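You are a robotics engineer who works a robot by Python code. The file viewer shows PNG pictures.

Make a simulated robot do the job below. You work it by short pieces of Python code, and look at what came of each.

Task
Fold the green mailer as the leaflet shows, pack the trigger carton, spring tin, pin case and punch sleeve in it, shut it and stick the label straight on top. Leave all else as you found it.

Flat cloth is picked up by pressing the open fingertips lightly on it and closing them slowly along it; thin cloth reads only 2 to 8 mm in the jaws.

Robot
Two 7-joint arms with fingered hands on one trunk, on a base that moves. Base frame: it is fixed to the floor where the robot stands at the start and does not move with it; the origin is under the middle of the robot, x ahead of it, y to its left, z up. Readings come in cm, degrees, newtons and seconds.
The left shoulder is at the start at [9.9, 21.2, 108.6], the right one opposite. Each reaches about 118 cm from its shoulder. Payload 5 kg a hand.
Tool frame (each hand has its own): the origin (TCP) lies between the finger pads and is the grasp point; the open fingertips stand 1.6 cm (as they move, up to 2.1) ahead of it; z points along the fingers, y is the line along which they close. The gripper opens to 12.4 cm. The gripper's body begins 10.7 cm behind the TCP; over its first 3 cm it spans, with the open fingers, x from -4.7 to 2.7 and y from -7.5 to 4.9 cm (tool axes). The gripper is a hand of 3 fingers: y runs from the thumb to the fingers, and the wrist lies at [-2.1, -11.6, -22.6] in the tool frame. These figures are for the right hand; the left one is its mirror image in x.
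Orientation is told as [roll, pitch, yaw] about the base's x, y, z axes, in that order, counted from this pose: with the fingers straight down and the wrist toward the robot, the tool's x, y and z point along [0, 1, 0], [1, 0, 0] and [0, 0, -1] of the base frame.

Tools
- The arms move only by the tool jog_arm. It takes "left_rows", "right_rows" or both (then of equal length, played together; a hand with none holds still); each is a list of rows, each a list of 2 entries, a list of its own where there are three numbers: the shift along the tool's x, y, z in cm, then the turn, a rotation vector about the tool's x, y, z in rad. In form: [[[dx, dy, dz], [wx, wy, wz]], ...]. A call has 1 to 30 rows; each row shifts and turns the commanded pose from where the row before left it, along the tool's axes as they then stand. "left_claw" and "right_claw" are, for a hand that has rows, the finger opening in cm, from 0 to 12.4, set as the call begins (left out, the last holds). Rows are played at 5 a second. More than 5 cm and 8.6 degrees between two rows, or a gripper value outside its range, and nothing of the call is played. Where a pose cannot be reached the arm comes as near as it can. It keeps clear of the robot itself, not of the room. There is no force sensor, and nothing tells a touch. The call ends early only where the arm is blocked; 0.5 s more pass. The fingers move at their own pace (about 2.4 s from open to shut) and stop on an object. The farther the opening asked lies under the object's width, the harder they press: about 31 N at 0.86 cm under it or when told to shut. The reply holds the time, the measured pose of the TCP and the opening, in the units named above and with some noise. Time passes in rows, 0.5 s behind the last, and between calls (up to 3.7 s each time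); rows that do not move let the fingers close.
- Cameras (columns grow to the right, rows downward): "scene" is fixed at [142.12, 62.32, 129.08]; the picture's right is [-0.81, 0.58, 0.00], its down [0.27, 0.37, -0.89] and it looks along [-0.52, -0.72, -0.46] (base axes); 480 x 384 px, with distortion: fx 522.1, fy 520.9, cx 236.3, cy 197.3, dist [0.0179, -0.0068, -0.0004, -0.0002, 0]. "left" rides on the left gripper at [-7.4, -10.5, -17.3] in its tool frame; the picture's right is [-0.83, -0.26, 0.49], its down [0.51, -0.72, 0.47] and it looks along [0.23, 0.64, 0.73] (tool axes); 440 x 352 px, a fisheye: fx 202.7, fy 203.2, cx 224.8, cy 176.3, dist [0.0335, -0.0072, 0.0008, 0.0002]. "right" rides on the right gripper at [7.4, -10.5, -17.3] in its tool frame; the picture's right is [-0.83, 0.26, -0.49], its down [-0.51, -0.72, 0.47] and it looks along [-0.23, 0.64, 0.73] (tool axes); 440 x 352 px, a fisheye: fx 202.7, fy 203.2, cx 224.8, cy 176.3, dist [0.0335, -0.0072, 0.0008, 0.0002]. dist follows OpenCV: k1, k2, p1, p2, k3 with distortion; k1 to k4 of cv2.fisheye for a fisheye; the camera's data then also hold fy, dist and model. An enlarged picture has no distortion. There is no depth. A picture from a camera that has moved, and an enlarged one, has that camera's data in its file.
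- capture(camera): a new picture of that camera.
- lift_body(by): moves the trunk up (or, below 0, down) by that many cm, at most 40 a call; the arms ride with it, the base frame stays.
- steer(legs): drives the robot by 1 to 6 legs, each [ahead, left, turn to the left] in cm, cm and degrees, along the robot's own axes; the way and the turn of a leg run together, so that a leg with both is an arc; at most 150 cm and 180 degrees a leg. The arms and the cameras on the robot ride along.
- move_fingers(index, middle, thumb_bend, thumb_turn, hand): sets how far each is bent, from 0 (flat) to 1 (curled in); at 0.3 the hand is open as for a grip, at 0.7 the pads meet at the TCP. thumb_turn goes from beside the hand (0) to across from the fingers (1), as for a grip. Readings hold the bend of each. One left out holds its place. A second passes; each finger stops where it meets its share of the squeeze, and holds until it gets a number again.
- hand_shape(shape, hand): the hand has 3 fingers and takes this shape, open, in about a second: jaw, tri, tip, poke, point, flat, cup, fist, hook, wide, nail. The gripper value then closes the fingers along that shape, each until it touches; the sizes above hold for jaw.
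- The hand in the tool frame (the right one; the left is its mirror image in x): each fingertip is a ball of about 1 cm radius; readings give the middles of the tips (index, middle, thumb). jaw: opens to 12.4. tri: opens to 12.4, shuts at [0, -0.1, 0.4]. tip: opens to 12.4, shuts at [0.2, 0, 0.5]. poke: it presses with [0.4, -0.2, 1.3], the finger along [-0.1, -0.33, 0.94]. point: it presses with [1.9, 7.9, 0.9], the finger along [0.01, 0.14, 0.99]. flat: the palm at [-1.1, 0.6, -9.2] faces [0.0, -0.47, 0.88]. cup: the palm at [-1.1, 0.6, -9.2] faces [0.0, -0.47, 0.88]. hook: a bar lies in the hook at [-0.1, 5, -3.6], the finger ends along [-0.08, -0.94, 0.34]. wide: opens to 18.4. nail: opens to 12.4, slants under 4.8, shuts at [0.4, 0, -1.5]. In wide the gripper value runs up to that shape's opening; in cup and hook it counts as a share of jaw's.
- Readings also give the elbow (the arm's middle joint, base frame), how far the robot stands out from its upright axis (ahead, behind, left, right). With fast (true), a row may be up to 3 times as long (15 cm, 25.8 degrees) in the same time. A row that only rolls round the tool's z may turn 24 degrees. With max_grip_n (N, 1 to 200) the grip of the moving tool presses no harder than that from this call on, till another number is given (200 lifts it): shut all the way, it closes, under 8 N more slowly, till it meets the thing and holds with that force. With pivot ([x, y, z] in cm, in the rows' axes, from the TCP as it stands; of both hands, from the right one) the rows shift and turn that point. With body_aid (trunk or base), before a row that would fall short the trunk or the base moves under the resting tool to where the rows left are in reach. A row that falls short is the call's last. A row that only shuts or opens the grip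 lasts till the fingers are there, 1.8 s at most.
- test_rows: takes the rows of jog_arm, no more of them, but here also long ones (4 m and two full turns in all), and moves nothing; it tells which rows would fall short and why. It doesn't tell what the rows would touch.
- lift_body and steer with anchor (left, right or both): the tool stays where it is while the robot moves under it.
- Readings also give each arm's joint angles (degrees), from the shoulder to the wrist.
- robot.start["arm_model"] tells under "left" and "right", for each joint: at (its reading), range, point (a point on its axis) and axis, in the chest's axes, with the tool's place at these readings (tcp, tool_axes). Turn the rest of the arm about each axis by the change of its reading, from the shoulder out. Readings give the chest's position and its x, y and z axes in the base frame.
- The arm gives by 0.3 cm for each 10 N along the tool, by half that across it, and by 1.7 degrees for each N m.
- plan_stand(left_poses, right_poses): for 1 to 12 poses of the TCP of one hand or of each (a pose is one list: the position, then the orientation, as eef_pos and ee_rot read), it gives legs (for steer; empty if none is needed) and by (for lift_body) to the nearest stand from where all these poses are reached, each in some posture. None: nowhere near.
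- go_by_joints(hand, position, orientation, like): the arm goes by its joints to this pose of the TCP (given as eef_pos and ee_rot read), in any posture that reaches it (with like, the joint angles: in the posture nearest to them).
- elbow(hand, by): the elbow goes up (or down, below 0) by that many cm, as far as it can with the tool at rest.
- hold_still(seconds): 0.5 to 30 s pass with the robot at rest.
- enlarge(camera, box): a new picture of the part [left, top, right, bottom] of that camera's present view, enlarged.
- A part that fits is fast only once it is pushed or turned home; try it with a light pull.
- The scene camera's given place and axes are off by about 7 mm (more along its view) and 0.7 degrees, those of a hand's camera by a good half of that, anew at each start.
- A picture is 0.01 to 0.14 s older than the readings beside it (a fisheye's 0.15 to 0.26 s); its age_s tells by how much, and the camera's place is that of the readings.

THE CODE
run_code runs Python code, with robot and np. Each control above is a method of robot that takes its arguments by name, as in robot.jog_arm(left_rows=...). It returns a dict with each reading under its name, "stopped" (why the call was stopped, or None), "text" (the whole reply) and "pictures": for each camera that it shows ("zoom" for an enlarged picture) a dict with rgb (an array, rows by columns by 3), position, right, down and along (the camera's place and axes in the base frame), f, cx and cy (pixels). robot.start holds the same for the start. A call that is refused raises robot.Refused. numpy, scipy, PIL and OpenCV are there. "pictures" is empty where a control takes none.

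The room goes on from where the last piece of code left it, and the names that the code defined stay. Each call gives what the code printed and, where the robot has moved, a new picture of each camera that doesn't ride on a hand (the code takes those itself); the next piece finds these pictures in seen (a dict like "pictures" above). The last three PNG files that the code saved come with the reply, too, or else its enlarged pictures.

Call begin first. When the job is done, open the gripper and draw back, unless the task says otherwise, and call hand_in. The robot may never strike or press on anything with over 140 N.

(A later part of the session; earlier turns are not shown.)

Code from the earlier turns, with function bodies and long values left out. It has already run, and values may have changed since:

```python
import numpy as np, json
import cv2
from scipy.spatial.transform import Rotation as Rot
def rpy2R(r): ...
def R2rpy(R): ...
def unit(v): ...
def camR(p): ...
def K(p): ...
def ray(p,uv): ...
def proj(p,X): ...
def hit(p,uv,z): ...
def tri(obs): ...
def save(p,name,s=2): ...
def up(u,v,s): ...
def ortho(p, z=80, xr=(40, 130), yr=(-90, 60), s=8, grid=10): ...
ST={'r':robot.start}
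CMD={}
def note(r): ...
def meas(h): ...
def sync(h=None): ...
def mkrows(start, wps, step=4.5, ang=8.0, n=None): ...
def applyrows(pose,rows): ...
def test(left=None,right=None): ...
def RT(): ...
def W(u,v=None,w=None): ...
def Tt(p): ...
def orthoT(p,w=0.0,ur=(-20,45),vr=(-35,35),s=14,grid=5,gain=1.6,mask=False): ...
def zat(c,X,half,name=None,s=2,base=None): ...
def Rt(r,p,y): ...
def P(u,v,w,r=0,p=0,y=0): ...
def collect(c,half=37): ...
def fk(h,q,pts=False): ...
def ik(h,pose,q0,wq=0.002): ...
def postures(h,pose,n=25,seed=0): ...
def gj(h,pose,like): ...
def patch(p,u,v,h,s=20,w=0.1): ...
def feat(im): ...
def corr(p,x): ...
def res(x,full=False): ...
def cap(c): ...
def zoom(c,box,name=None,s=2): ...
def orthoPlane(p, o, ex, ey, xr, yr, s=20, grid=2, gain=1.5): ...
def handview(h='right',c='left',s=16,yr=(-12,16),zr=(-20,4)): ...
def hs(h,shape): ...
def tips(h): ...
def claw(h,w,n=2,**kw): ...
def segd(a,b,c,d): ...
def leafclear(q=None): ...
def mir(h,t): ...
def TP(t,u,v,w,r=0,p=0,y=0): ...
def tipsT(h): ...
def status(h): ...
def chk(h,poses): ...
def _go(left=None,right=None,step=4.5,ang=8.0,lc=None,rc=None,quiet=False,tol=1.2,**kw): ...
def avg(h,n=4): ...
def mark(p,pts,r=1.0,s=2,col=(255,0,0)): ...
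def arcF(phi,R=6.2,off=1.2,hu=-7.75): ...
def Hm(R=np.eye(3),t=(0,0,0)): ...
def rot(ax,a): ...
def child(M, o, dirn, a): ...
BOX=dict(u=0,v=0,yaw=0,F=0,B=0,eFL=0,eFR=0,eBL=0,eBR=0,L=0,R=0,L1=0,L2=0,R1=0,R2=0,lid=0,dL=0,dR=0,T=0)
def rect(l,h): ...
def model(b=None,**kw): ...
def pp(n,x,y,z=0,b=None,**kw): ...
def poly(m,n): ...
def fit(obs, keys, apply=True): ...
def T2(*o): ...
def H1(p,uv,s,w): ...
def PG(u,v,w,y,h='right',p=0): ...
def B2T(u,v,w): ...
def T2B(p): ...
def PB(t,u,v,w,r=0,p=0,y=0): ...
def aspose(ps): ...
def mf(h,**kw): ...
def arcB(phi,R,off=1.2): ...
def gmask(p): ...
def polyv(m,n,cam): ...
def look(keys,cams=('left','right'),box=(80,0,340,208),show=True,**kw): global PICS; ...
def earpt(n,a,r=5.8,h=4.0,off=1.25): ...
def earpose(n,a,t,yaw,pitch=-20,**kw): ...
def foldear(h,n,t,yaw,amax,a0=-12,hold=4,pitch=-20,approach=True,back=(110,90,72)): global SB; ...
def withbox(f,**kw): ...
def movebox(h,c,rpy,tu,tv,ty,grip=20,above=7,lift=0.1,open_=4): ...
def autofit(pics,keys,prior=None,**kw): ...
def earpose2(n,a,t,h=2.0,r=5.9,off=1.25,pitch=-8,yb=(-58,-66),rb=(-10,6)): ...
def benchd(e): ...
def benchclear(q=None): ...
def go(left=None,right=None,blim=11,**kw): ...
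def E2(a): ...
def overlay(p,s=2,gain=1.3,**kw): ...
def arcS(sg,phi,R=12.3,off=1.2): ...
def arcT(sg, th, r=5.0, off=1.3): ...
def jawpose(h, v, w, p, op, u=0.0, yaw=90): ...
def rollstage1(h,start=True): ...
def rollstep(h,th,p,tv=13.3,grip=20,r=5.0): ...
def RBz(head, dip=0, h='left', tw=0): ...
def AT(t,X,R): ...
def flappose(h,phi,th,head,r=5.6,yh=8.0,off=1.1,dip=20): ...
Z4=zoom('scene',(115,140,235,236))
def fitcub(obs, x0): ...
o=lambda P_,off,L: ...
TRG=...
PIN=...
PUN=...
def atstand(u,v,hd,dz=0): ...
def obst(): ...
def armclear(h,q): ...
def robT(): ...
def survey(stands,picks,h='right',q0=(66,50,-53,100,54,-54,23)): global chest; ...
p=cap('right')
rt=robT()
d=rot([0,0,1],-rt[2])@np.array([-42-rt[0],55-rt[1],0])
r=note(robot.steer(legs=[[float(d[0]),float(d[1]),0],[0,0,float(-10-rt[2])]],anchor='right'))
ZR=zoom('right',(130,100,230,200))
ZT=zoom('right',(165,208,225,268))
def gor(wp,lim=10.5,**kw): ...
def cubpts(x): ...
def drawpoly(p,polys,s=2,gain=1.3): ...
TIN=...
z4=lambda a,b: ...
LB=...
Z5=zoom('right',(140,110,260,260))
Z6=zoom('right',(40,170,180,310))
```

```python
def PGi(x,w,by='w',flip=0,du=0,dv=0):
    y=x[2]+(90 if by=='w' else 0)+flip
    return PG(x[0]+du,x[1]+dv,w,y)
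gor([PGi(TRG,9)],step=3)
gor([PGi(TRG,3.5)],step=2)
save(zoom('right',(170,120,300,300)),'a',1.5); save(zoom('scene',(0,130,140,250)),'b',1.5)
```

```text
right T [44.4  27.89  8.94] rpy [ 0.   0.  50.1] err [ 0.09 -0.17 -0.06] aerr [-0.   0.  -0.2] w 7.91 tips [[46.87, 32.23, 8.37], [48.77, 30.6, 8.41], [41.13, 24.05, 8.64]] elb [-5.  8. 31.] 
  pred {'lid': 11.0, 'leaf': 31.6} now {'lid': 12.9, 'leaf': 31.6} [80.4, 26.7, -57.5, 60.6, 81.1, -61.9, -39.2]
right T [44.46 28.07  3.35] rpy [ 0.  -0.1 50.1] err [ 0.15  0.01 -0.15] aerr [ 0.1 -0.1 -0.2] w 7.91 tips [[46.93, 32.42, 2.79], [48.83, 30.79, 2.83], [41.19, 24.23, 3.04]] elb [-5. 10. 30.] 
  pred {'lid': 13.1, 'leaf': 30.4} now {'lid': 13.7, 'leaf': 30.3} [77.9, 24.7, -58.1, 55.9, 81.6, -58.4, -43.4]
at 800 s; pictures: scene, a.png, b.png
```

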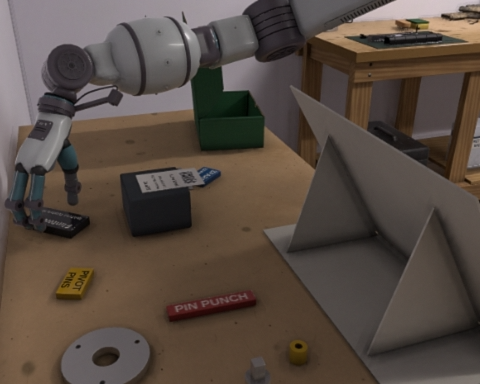

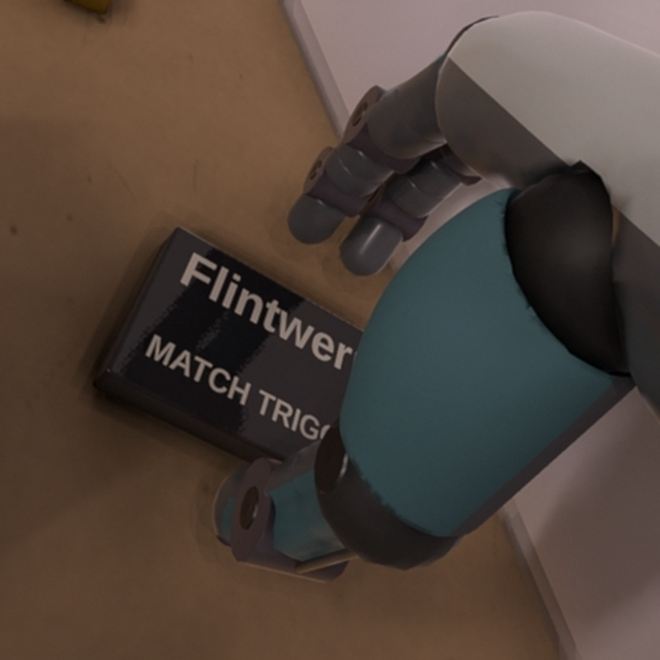

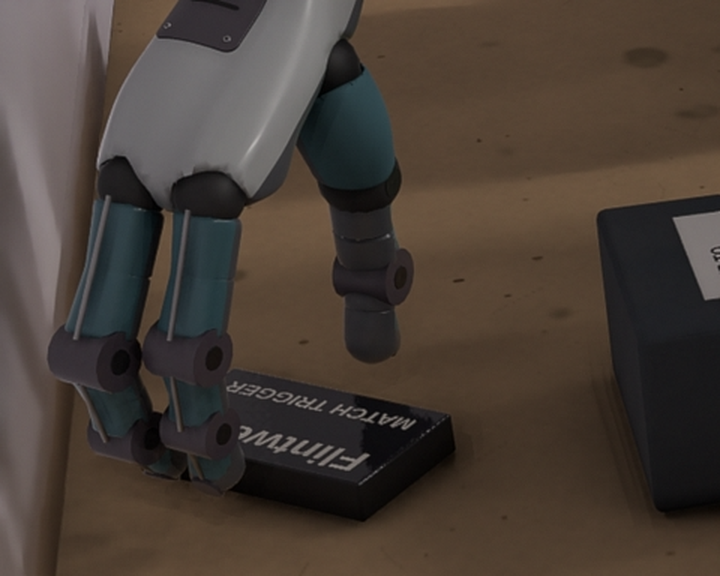

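```python
gor([PGi(TRG,1.6)],step=0.8)
claw('right',0,6,max_grip_n=12); status('right')
gor([PGi(TRG,5)],step=0.8)
save(zoom('right',(170,120,300,300)),'a',1.5); save(zoom('scene',(0,130,140,250)),'b',1.5)
```

```text
right T [44.45 27.95  1.6 ] rpy [ 0.  -0.1 50.1] err [ 0.15 -0.1   0.  ] aerr [ 0.1 -0.1 -0.2] w 7.91 tips [[46.93, 32.3, 1.04], [48.82, 30.67, 1.08], [41.19, 24.12, 1.29]] elb [-5. 10. 29.] 
  pred {'lid': 13.6, 'leaf': 29.9} now {'lid': 13.6, 'leaf': 30.0} [77.0, 24.1, -57.9, 54.6, 81.6, -57.5, -44.8]
right T [44.47 27.94  1.62] rpy [ 0.  -0.1 50.1] err [ 0.16 -0.12  0.02] aerr [ 0.1 -0.1 -0.2] w 5.22 tips [[46.03, 31.19, 1.21], [47.94, 29.64, 1.18], [41.99, 25.01, 1.33]] elb [-5. 11. 29.] 
right T [44.23 27.99  4.94] rpy [ 0.   0.  50.1] err [-0.08 -0.07 -0.06] aerr [-0.   0.  -0.2] w 5.24 tips [[45.79, 31.25, 4.52], [47.7, 29.69, 4.49], [41.75, 25.06, 4.66]] elb [-5. 10. 30.] 
  pred {'lid': 13.5, 'leaf': 30.2} now {'lid': 13.5, 'leaf': 30.6} [78.2, 25.4, -57.4, 57.8, 80.9, -59.6, -41.9]
at 806 s; pictures: scene, a.png, b.png
```

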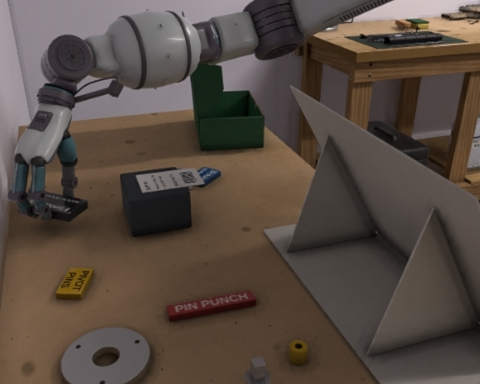

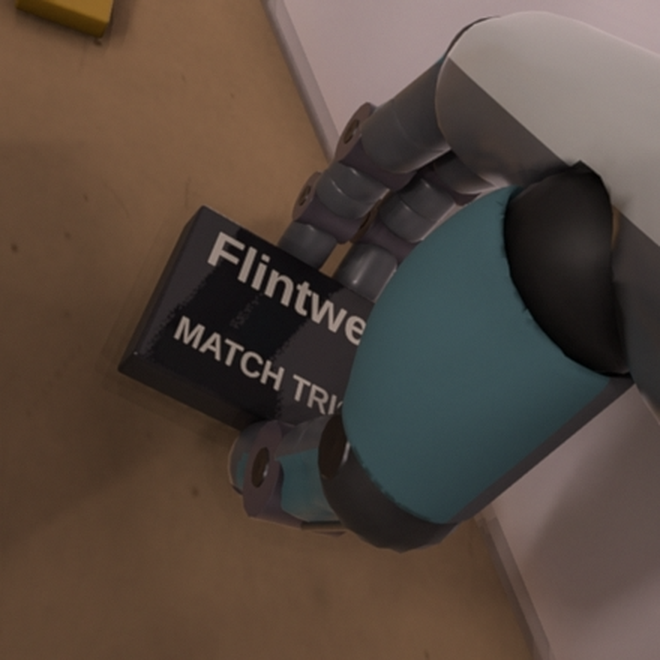

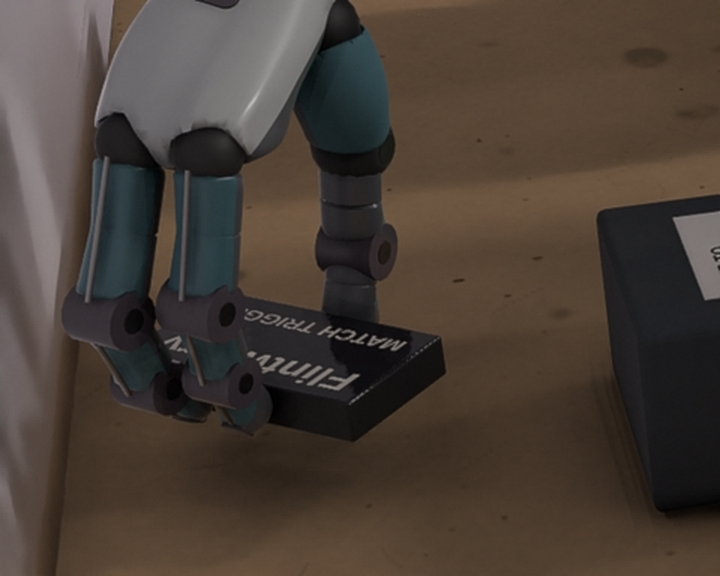

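```python
def PGB(u,v,w,y=0): return PG(*B2T(u,v,w),y+BOX['yaw'])
path=[PG(43,25,12,46),PG(32,17.5,12.5,30),PG(12,13,12,12),PGB(-5,19,12,16),PGB(-6,8,12,12),PGB(-4,0,12,4),PGB(-0.7,-3.3,11.5,0)]
q=np.array(ST['r']['right_joint angles'])
for ps in path:
    q,e=ik('right',ps,q); print('%.1f'%e,q.round(),Tt(fk('right',q,True)[2][3]).round(),{k:float(v) for k,v in armclear('right',q).items()})
```

```text
0.0 [ 80.  31. -57.  67.  79. -63. -32.] [-7.  5. 33.] {'lid': 10.9, 'leaf': 34.0}
0.0 [ 71.  48. -53.  91.  70. -59.  -7.] [-19.  -5.  32.] {'lid': 7.9, 'leaf': 36.9}
0.0 [ 55.  74. -51. 122.  54. -51.  29.] [-37. -13.  40.] {'lid': 11.0, 'leaf': 31.3}
0.0 [ 50.  94. -60. 135.  41. -39.  50.] [-47. -14.  53.] {'lid': 12.8, 'leaf': 31.6}
0.0 [ 48. 104. -63. 128.  48. -24.  45.] [-51. -13.  60.] {'lid': 11.9, 'leaf': 42.1}
0.0 [ 46. 105. -62. 120.  54. -21.  43.] [-51. -12.  61.] {'lid': 14.7, 'leaf': 50.3}
0.0 [ 46. 102. -59. 114.  60. -23.  40.] [-50. -13.  59.] {'lid': 16.0, 'leaf': 50.7}
at 806 s; pictures: none, as the robot has not moved
```

```python
gor([PG(43,28.5,14.5,46),PG(33,28,15,34),PG(20,25,14.5,20)],step=3)
gor([PG(7,18,12.5,10),PGB(-5,19,12,14)],step=3)
save(cap('right'),'a',2)
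```

```text
right T [19.87 25.26 14.45] rpy [-0.2 -0.3 20.1] err [-0.05  0.02 -0.05] aerr [-0.1 -0.4  0.1] w 5.26 tips [[22.78, 27.2, 13.98], [23.72, 24.99, 14.02], [16.22, 24.11, 14.19]] elb [-25.  -8.  33.] 
  pred {'lid': 12.1, 'leaf': 22.9} now {'lid': 18.3, 'leaf': 22.9} [66.4, 56.9, -56.1, 117.4, 53.2, -62.3, 25.7]
right T [-1.33 10.18 11.92] rpy [-0.1 -0.2  3. ] err [-0.03  0.04 -0.08] aerr [-0.1 -0.2  0.1] w 5.23 tips [[2.03, 11.19, 11.45], [2.21, 8.82, 11.43], [-5.11, 9.91, 11.61]] elb [-47. -14.  53.] 
  pred {'lid': 12.8, 'leaf': 23.1} now {'lid': 13.0, 'leaf': 31.6} [45.9, 94.1, -56.2, 135.6, 38.2, -39.6, 54.4]
at 811 s; pictures: scene, a.png
```

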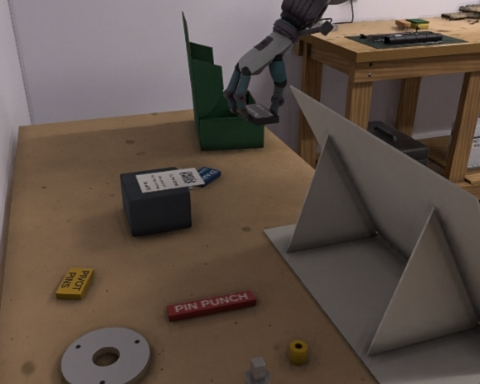

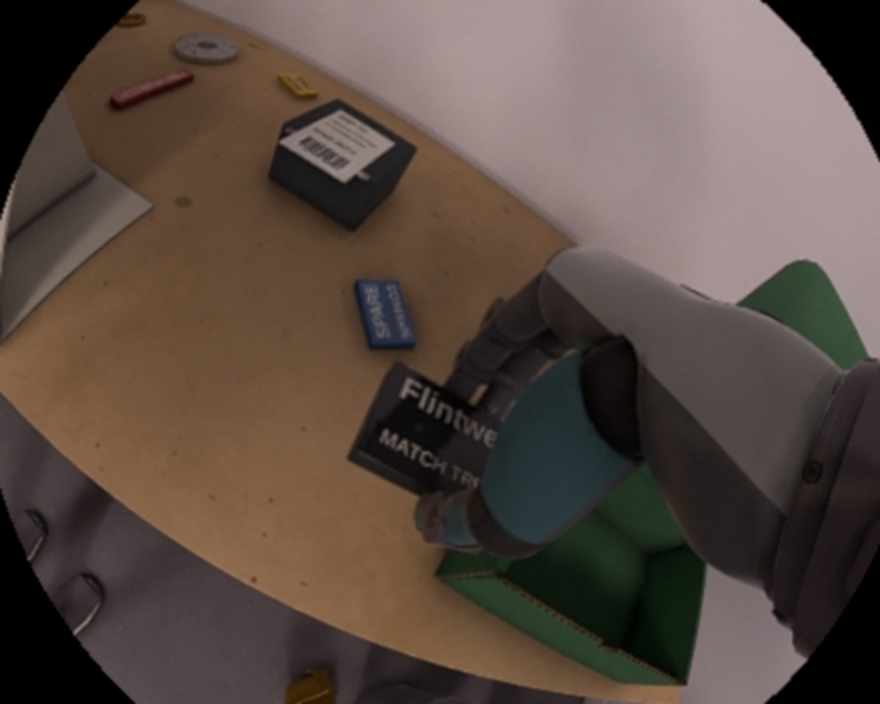

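```python
gor([PGB(-6.5,14,12,12),PGB(-6.5,7,12,8),PGB(-4,0,12,4),PGB(-0.7,-3.3,11.5,0)],step=3)
look(['u','v','yaw'],cams=('right',),box=(150,0,360,190),sc0=5)
print(BOX)
```

```text
right T [ -1.56 -12.68  11.51] rpy [ -0.4   0.  -10.9] err [-0.26 -0.11  0.01] aerr [-0.4  0.1  0.2] w 5.23 tips [[1.94, -12.51, 11.02], [1.54, -14.86, 11.02], [-5.3, -12.04, 11.21]] elb [-49. -13.  60.] 
  pred {'lid': 11.9, 'leaf': 33.1} now {'lid': 16.2, 'leaf': 50.7} [38.7, 103.6, -53.6, 114.2, 57.8, -21.3, 42.8]
{'u': -0.19, 'v': -9.79, 'yaw': -11.1} inl 0.52
{'u': -0.1860257096173739, 'v': -9.78925146467937, 'yaw': -11.077547241768908, 'F': 86, 'B': 85.76778531295106, 'eFL': 97, 'eFR': 96, 'eBL': 91, 'eBR': 92, 'L': 90, 'R': 90, 'L1': 90, 'L2': 90, 'R1': 90, 'R2': 90, 'lid': -0.006170023553710894, 'dL': 92, 'dR': 91.32752807241859, 'T': 0}
at 813 s; pictures: scene, a.png, b.png
```

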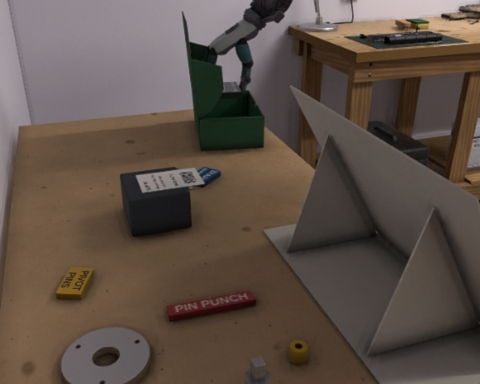

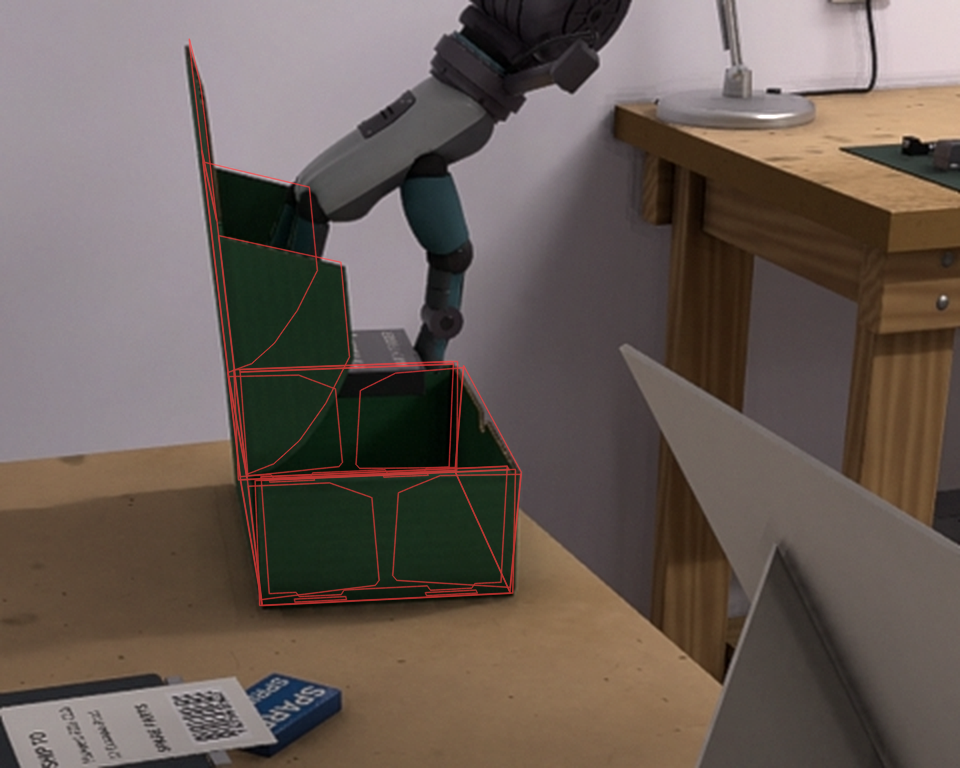

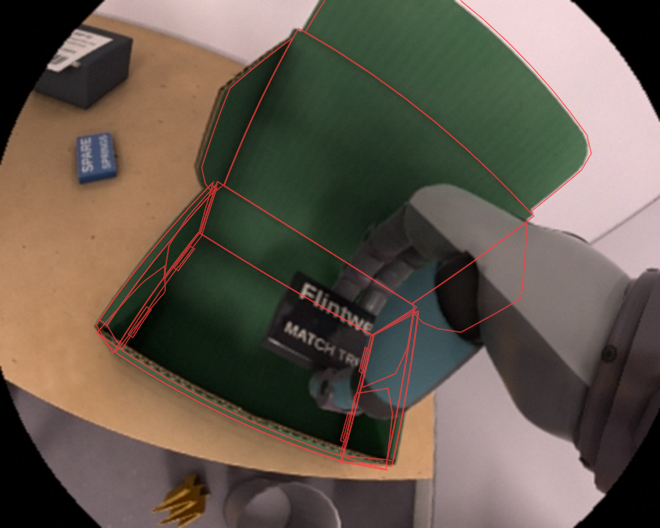

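```python
BOX.update(u=-0.03,v=-9.7,F=88)
gor([PGB(-0.4,-3.4,4,0)],step=2,quiet=True)
gor([PGB(-0.4,-3.4,1.85,0)],step=0.7)
claw('right',6.8,4,max_grip_n=200)
gor([PGB(-0.5,-3.4,4,0)],step=1,quiet=True)
gor([PGB(-0.7,-3.4,11.5,0),PGB(-4.5,0,12.5,4)],step=2.5)
PK1=zoom('right',(80,120,280,320)); save(overlay(PK1,2,1.6),'a',1)
```

```text
pred {'lid': 16.7, 'leaf': 50.7} now {'lid': 17.2, 'leaf': 50.7} [39.1, 96.5, -58.2, 109.6, 45.7, -20.1, 50.0]
right T [ -1.05 -12.67   1.93] rpy [  0.   -0.3 -10.9] err [-0.02  0.05  0.08] aerr [-0.1 -0.3  0.2] w 5.23 tips [[2.45, -12.5, 1.47], [2.06, -14.85, 1.45], [-4.78, -12.03, 1.61]] elb [-47. -14.  53.] 
  pred {'lid': 17.3, 'leaf': 50.7} now {'lid': 17.7, 'leaf': 50.7} [38.7, 94.5, -59.0, 107.8, 43.6, -19.2, 51.2]
  pred {'lid': 17.2, 'leaf': 50.7} now {'lid': 17.0, 'leaf': 50.7} [38.7, 96.4, -57.7, 109.4, 46.8, -19.8, 49.2]
right T [-4.49 -8.6  12.61] rpy [-0.5  0.1 -7.2] err [-0.07 -0.02  0.11] aerr [-0.5  0.2 -0.1] w 6.74 tips [[-0.08, -8.38, 12.07], [-0.47, -10.68, 12.1], [-8.94, -8.03, 12.21]] elb [-51. -12.  63.] 
  pred {'lid': 14.8, 'leaf': 50.2} now {'lid': 14.9, 'leaf': 50.4} [41.0, 107.1, -58.3, 120.7, 51.9, -19.5, 47.1]
at 821 s; pictures: scene, a.png
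```

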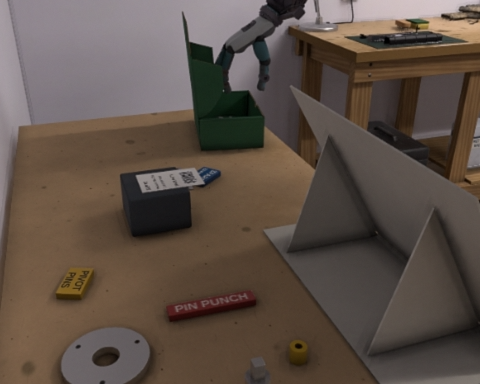

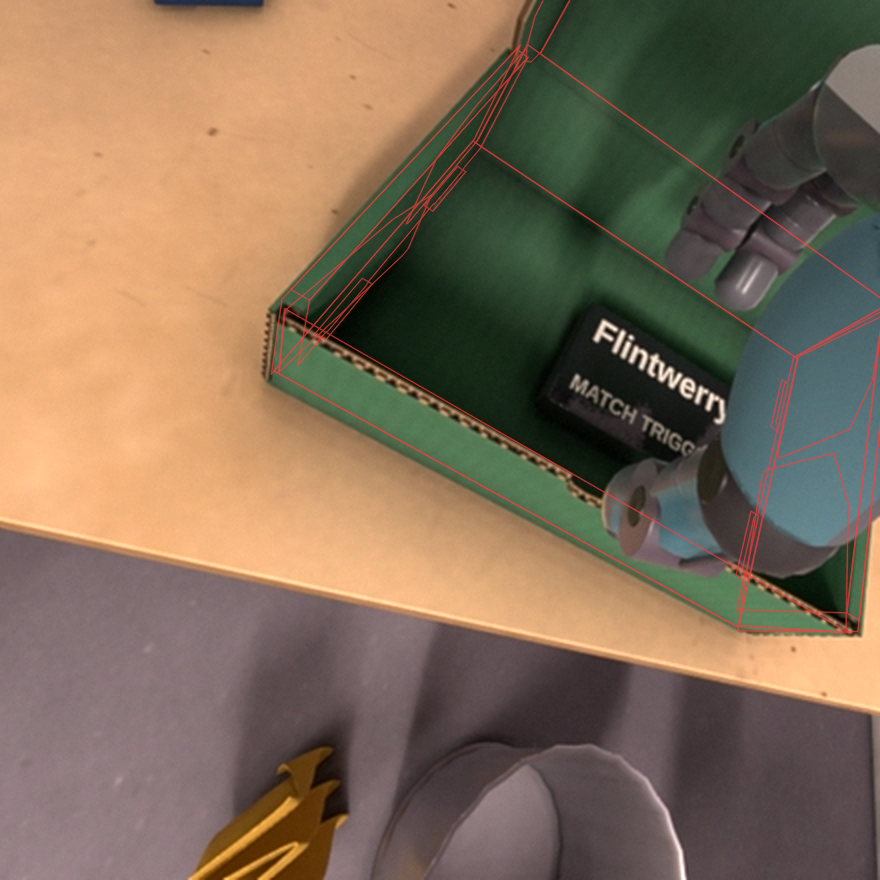

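```python
path=[PGB(-6.5,7,12.5,8),PGB(-6.5,15,12.5,8),PG(6,15,11,-20),PGi(TIN,8,flip=-180),PGi(TIN,3.5,flip=-180)]
q=np.array(ST['r']['right_joint angles'])
for ps in path:
    q,e=ik('right',ps,q); print('%.1f'%e,q.round(),Tt(fk('right',q,True)[2][3]).round(),{k:float(v) for k,v in armclear('right',q).items()})
gor(path[:4],step=3)
gor(path[4:],step=2)
save(zoom('right',(170,120,300,300)),'a',1.5); save(zoom('scene',(150,100,270,200)),'b',1.5)
```

```text
0.0 [ 45. 106. -61. 129.  42. -24.  54.] [-51. -12.  61.] {'lid': 12.4, 'leaf': 42.9}
0.0 [ 47.  99. -60. 136.  35. -37.  62.] [-49. -14.  57.] {'lid': 12.3, 'leaf': 35.1}
0.0 [ 55.  74. -59. 134.  30. -72.  76.] [-37. -13.  40.] {'lid': 15.8, 'leaf': 25.7}
0.0 [ 58.  55. -59. 123.  24. -98.  95.] [-27.  -7.  30.] {'lid': 17.7, 'leaf': 18.1}
0.0 [ 56.  54. -61. 119.  21. -94.  96.] [-27.  -6.  28.] {'lid': 18.1, 'leaf': 18.0}
right T [13.87 16.8   8.12] rpy [  0.    0.  -49.1] err [ 0.09 -0.05  0.12] aerr [-0.   0.   0.1] w 6.74 tips [[17.3, 14.03, 7.59], [15.48, 12.58, 7.6], [10.94, 20.2, 7.71]] elb [-27.  -7.  29.] 
  pred {'lid': 11.8, 'leaf': 18.1} now {'lid': 17.7, 'leaf': 18.2} [58.1, 55.1, -57.6, 122.7, 23.7, -97.8, 93.8]
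right T [13.88 16.76  3.59] rpy [  0.    0.  -49.1] err [ 0.11 -0.1   0.09] aerr [ 0.  -0.   0.1] w 6.74 tips [[17.32, 13.98, 3.06], [15.49, 12.53, 3.07], [10.95, 20.16, 3.18]] elb [-28.  -6.  28.] 
  pred {'lid': 17.8, 'leaf': 18.0} now {'lid': 18.0, 'leaf': 18.1} [54.9, 54.0, -58.8, 119.7, 20.0, -94.2, 94.7]
at 825 s; pictures: scene, a.png, b.png
```

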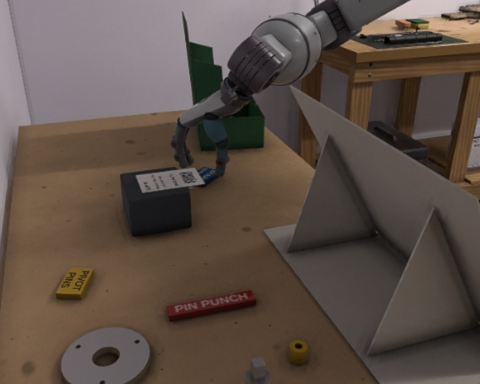

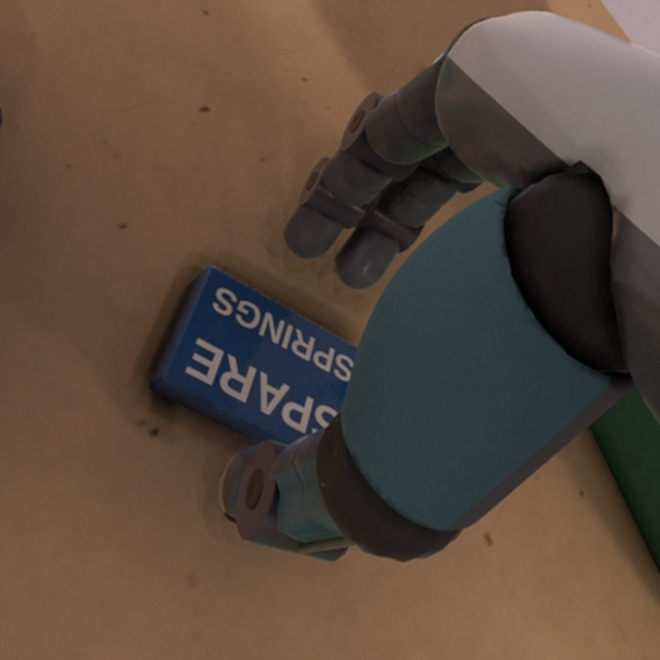

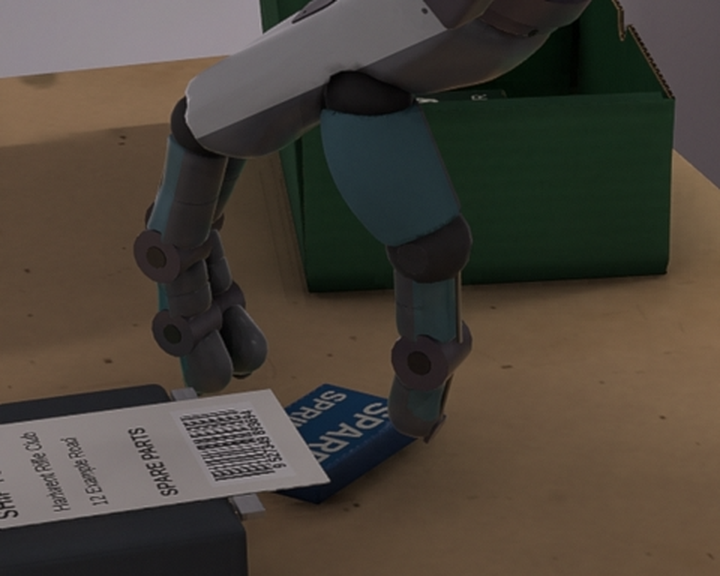

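```python
gor([PGi(TIN,1.3,flip=-180)],step=0.8)
claw('right',0,6,max_grip_n=10); status('right')
gor([PGi(TIN,5,flip=-180)],step=0.8)
print([T2B(H1(PK1,uv,2,1.83)).round(1) for uv in ((597,305),(556,403))])
save(zoom('right',(170,120,300,300)),'a',1.5); save(zoom('scene',(150,100,270,200)),'b',1.5)
```

```text
right T [13.73 16.74  1.66] rpy [  0.1  -0.1 -49.1] err [-0.05 -0.11  0.36] aerr [-0.  -0.1  0.1] w 6.77 tips [[17.17, 13.96, 1.14], [15.47, 12.42, 1.17], [10.8, 20.14, 1.24]] elb [-28.  -6.  27.] 
  pred {'lid': 17.8, 'leaf': 18.0} now {'lid': 17.8, 'leaf': 18.1} [54.3, 53.6, -60.1, 118.2, 18.7, -92.4, 95.6]
right T [13.84 16.82  1.62] rpy [  0.2  -0.3 -49.2] err [ 0.07 -0.04  0.32] aerr [-0.1 -0.3 -0. ] w 3.94 tips [[16.19, 15.3, 1.14], [14.44, 13.74, 1.09], [11.46, 19.5, 1.2]] elb [-28.  -6.  27.] 
right T [13.79 16.74  5.14] rpy [ -0.1  -0.1 -49. ] err [ 0.02 -0.12  0.14] aerr [-0.1  0.   0.2] w 3.79 tips [[16.15, 15.23, 4.64], [14.37, 13.8, 4.58], [11.47, 19.37, 4.74]] elb [-27.  -7.  29.] 
  pred {'lid': 17.9, 'leaf': 18.0} now {'lid': 18.0, 'leaf': 17.9} [56.3, 54.5, -59.0, 120.8, 21.3, -95.3, 94.8]
[array([2. , 1.6, 1.8]), array([-3.6,  1.2,  1.8])]
at 830 s; pictures: scene, a.png, b.png
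```

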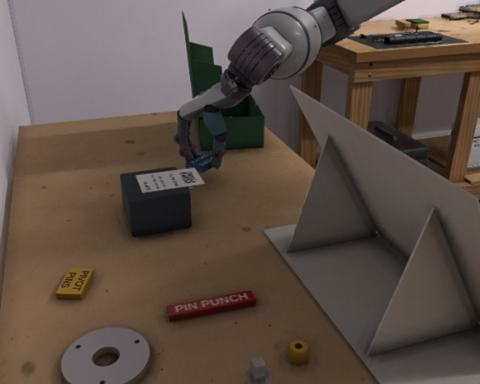

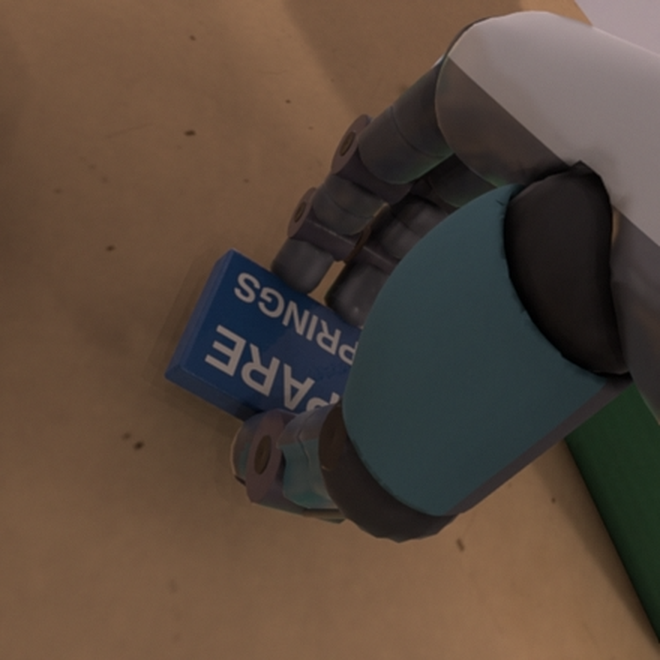

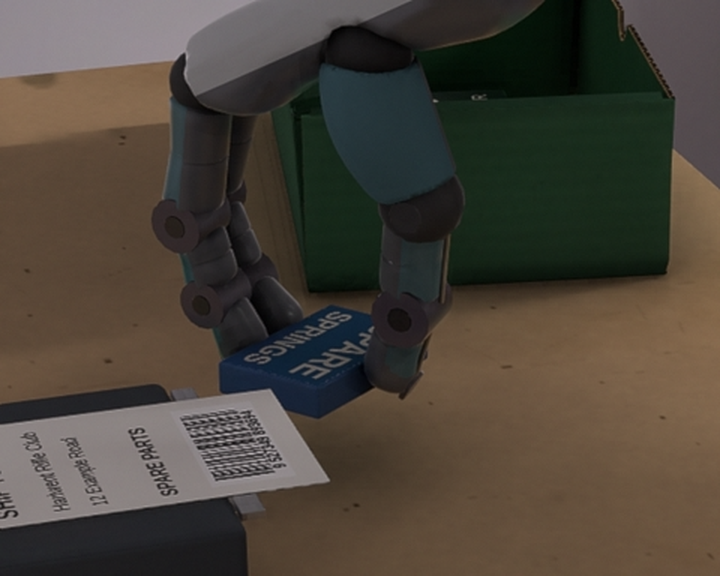

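```python
for i in range(3):
    r=note(robot.hold_still(seconds=1.5)); print(r['right_gripper_width'],r['right_bend'])
tips('right')
za=zoom('right',(190,160,270,260)); zb=zoom('scene',(175,135,235,185))
save(za,'a',2); save(zb,'b',2)
```

```text
3.79 [0.59, 0.59, 0.55, 1.0]
3.8 [0.59, 0.59, 0.55, 1.0]
3.8 [0.59, 0.59, 0.55, 1.0]
right jaw 3.8 [0.59, 0.59, 0.55, 1.0] [[0.79, 2.68, 0.5], [-1.65, 2.59, 0.56], [0.07, -3.57, 0.43]]
at 834 s; pictures: scene, a.png, b.png
```

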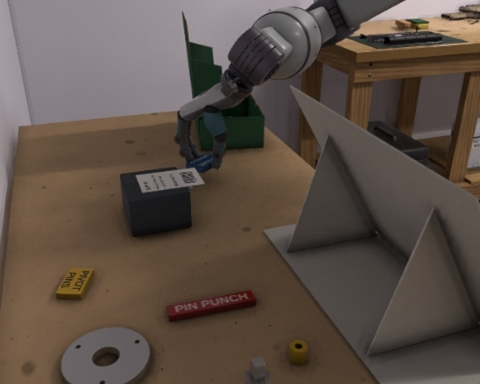

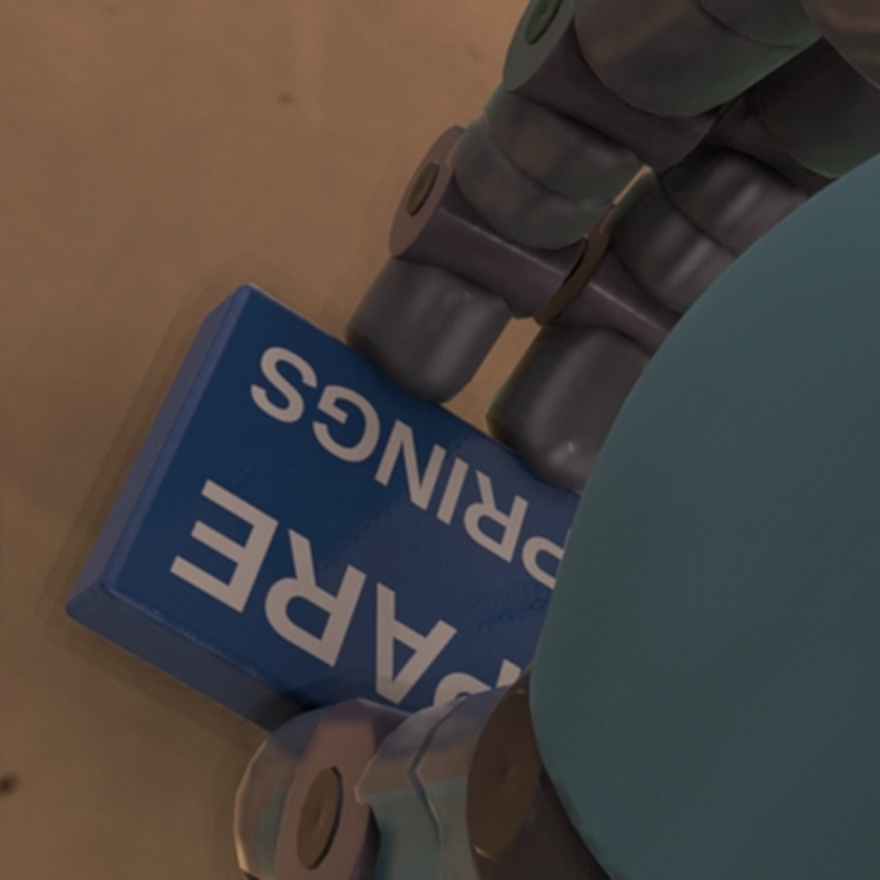

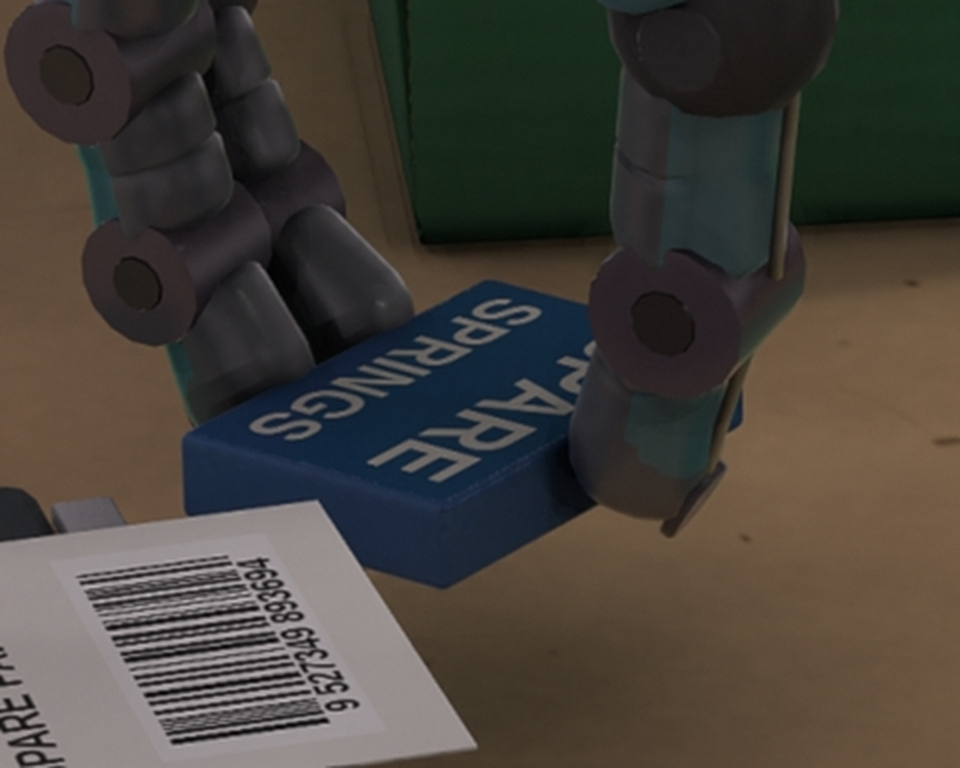

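```python
gor([PG(11,15.5,9,-40),PG(5,14,11.7,-15),PGB(-5.5,16,11.8,8),PGB(-5.5,9,11.8,6),PGB(-3.5,5.6,11.8,2),PGB(0,5.6,11,0)],step=1.8,ang=5)
gor([PGB(0,5.6,4.5,0)],step=1.5)
p=zoom('right',(130,120,290,300)); save(overlay(p,2,1.8),'a',1)
```

```text
Traceback (most recent call last):
  File "code142", line 1, in <module>
    gor([PG(11,15.5,9,-40),PG(5,14,11.7,-15),PGB(-5.5,16,11.8,8),PGB(-5.5,9,11.8,6),PGB(-3.5,5.6,11.8,2),PGB(0,5.6,11,0)],step=1.8,ang=5)
    ~~~^^^^^^^^^^^^^^^^^^^^^^^^^^^^^^^^^^^^^^^^^^^^^^^^^^^^^^^^^^^^^^^^^^^^^^^^^^^^^^^^^^^^^^^^^^^^^^^^^^^^^^^^^^^^^^^^^^^^^^^^^^^^^^^^^^
  File "code131", line 11, in gor
    if min(mn.values())<lim: raise Exception('clearance %s'%mn)
                             ^^^^^^^^^^^^^^^^^^^^^^^^^^^^^^^^^^
Exception: clearance {'lid': 8.7, 'leaf': 18.9}
at 834 s; pictures: none, as the robot has not moved
```

```python
gor([PG(11,15.5,9,-40),PG(5,14,11.7,-15),PGB(-5.5,16,11.8,8),PGB(-5.5,9,11.8,6),PGB(-3.5,5.6,11.8,2),PGB(0,5.6,11,0)],step=1.8,ang=5,lim=7)
gor([PGB(0,5.6,4.5,0)],step=1.5,lim=7)
p=zoom('right',(130,120,290,300)); save(overlay(p,2,1.8),'a',1)
```

```text
right T [ 1.13 -3.94 11.07] rpy [  0.   -0.1 -11. ] err [0.04 0.02 0.07] aerr [-0.  -0.1  0.1] w 3.7 tips [[3.91, -3.68, 10.57], [3.36, -6.06, 10.51], [-2.32, -3.34, 10.62]] elb [-48. -14.  55.] 
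  pred {'lid': 8.7, 'leaf': 18.9} now {'lid': 8.6, 'leaf': 45.7} [48.2, 96.9, -58.3, 121.9, 45.4, -33.9, 54.5]
right T [ 1.   -4.06  4.53] rpy [  0.   -0.2 -10.9] err [-0.1  -0.1   0.03] aerr [-0.  -0.2  0.2] w 3.7 tips [[3.78, -3.79, 4.04], [3.23, -6.17, 3.98], [-2.43, -3.43, 4.11]] elb [-46. -14.  51.] 
  pred {'lid': 9.5, 'leaf': 45.5} now {'lid': 10.4, 'leaf': 45.6} [45.6, 92.2, -61.6, 117.9, 35.4, -31.3, 60.5]
at 841 s; pictures: scene, a.png
```

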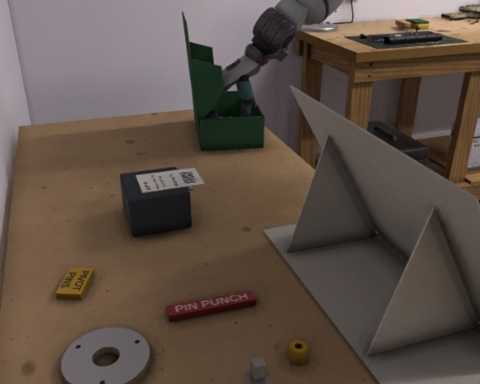

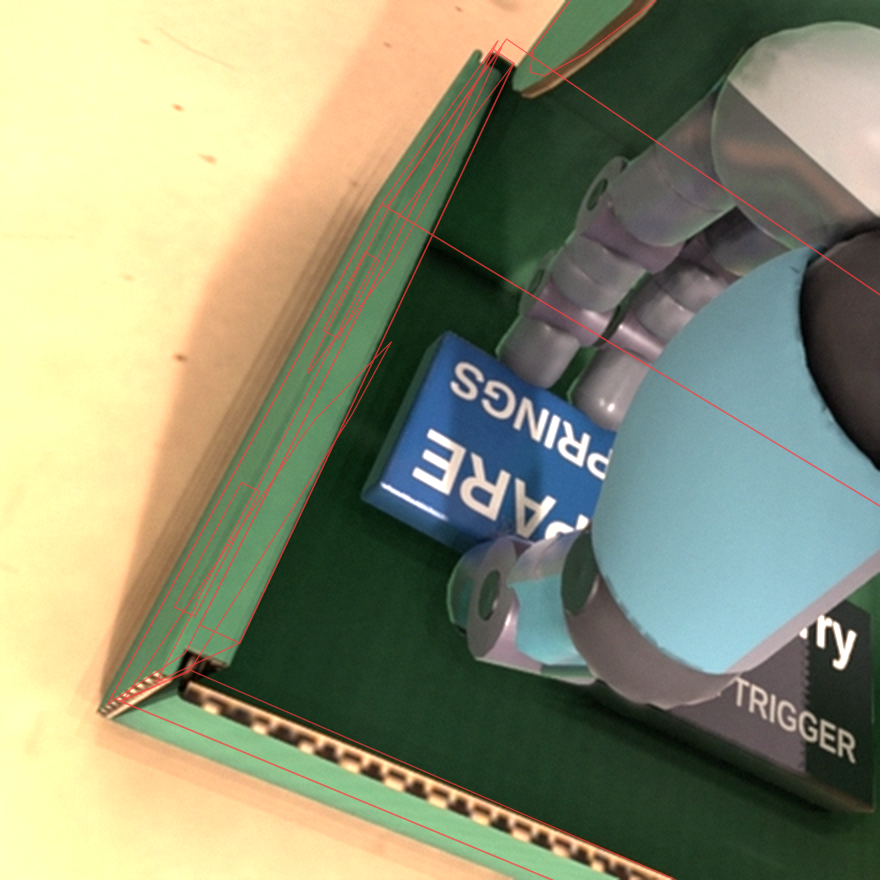

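```python
gor([PGB(0,5.8,1.85,0)],step=0.7,lim=7)
claw('right',5.8,4,max_grip_n=200)
gor([PGB(-0.1,5.7,4,0)],step=1,quiet=True,lim=7)
gor([PGB(-0.5,5.0,11.5,0),PGB(-5,2,12.5,4)],step=2.5,lim=7)
PK2=zoom('right',(110,150,290,330)); save(overlay(PK2,2,1.6),'a',1)
```

```text
right T [ 1.01 -3.88  1.96] rpy [ -0.1  -0.2 -11. ] err [-0.12 -0.12  0.11] aerr [-0.1 -0.2  0.1] w 3.7 tips [[3.79, -3.62, 1.47], [3.24, -6.0, 1.41], [-2.42, -3.26, 1.54]] elb [-46. -14.  49.] 
  pred {'lid': 10.7, 'leaf': 45.3} now {'lid': 11.5, 'leaf': 45.4} [44.4, 90.2, -62.5, 116.3, 31.5, -30.7, 63.0]
  pred {'lid': 10.7, 'leaf': 45.3} now {'lid': 10.5, 'leaf': 45.4} [45.0, 91.9, -61.4, 117.9, 34.3, -31.4, 61.4]
right T [-4.61 -6.56 12.68] rpy [-0.4 -0.4 -7.3] err [-0.09 -0.03  0.18] aerr [-0.4 -0.3 -0.2] w 5.86 tips [[-0.66, -6.19, 12.32], [-1.0, -8.5, 12.23], [-8.57, -6.16, 12.22]] elb [-52. -12.  62.] 
  pred {'lid': 9.2, 'leaf': 45.7} now {'lid': 13.8, 'leaf': 48.1} [46.6, 106.2, -62.6, 123.5, 47.4, -22.6, 50.8]
at 847 s; pictures: scene, a.png
```

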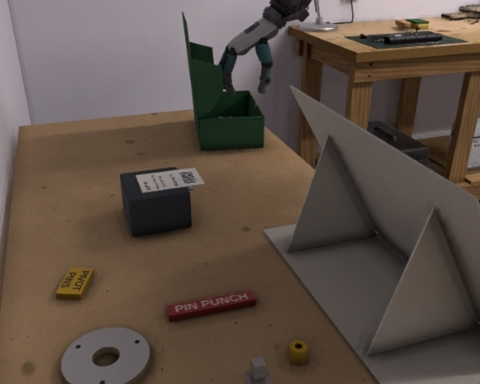

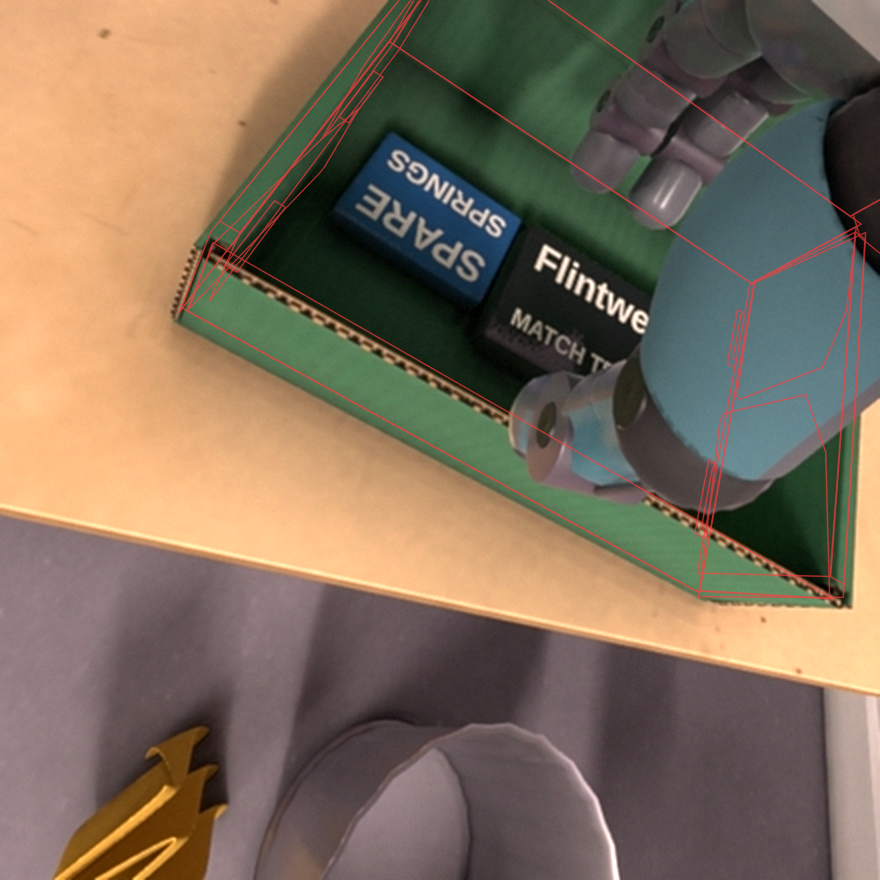

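```python
gor([PGB(-6.5,7,12.5,8),PGB(-6,16,12.5,12),PG(7,19,13.5,12),PG(20,27,14.5,25),PG(32,36,14.5,45)],step=3.5,rc=8.6)
gor([PGi(PIN,9,'l')],step=3)
gor([PGi(PIN,3.5,'l')],step=2)
p=zoom('right',(170,120,300,300)); save(drawpoly(p,[cubpts(PIN)],1.5),'a',1); save(zoom('scene',(20,200,160,320)),'b',1.5)
```

```text
right T [31.93 36.14 14.64] rpy [-0.   0.5 45.1] err [ 0.11 -0.03  0.14] aerr [-0.4  0.4  0.1] w 8.78 tips [[34.96, 40.46, 14.08], [36.73, 38.88, 14.09], [28.16, 32.3, 14.32]] elb [-10.   2.  31.] 
  pred {'lid': 11.5, 'leaf': 21.7} now {'lid': 15.5, 'leaf': 26.2} [77.0, 37.3, -60.8, 94.7, 69.3, -63.1, -6.7]
right T [41.97 47.99  9.02] rpy [-0.1  0.1 68.7] err [-0.03 -0.27  0.02] aerr [-0.1 -0.1  0.1] w 8.78 tips [[43.01, 53.17, 8.5], [45.27, 52.42, 8.51], [40.05, 42.97, 8.66]] elb [-0. 17. 31.] 
  pred {'lid': 15.1, 'leaf': 20.8} now {'lid': 20.2, 'leaf': 21.0} [81.8, 14.9, -62.8, 61.8, 82.0, -64.8, -43.7]
right T [42.02 48.12  3.64] rpy [-0.1  0.1 68.7] err [ 0.03 -0.15  0.14] aerr [-0.1 -0.1  0.1] w 8.78 tips [[43.07, 53.29, 3.12], [45.33, 52.55, 3.13], [40.1, 43.09, 3.28]] elb [-1. 19. 29.] 
  pred {'lid': 20.3, 'leaf': 19.6} now {'lid': 20.6, 'leaf': 19.9} [79.6, 13.3, -63.7, 57.2, 82.4, -61.7, -47.9]
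at 855 s; pictures: scene, a.png, b.png
```

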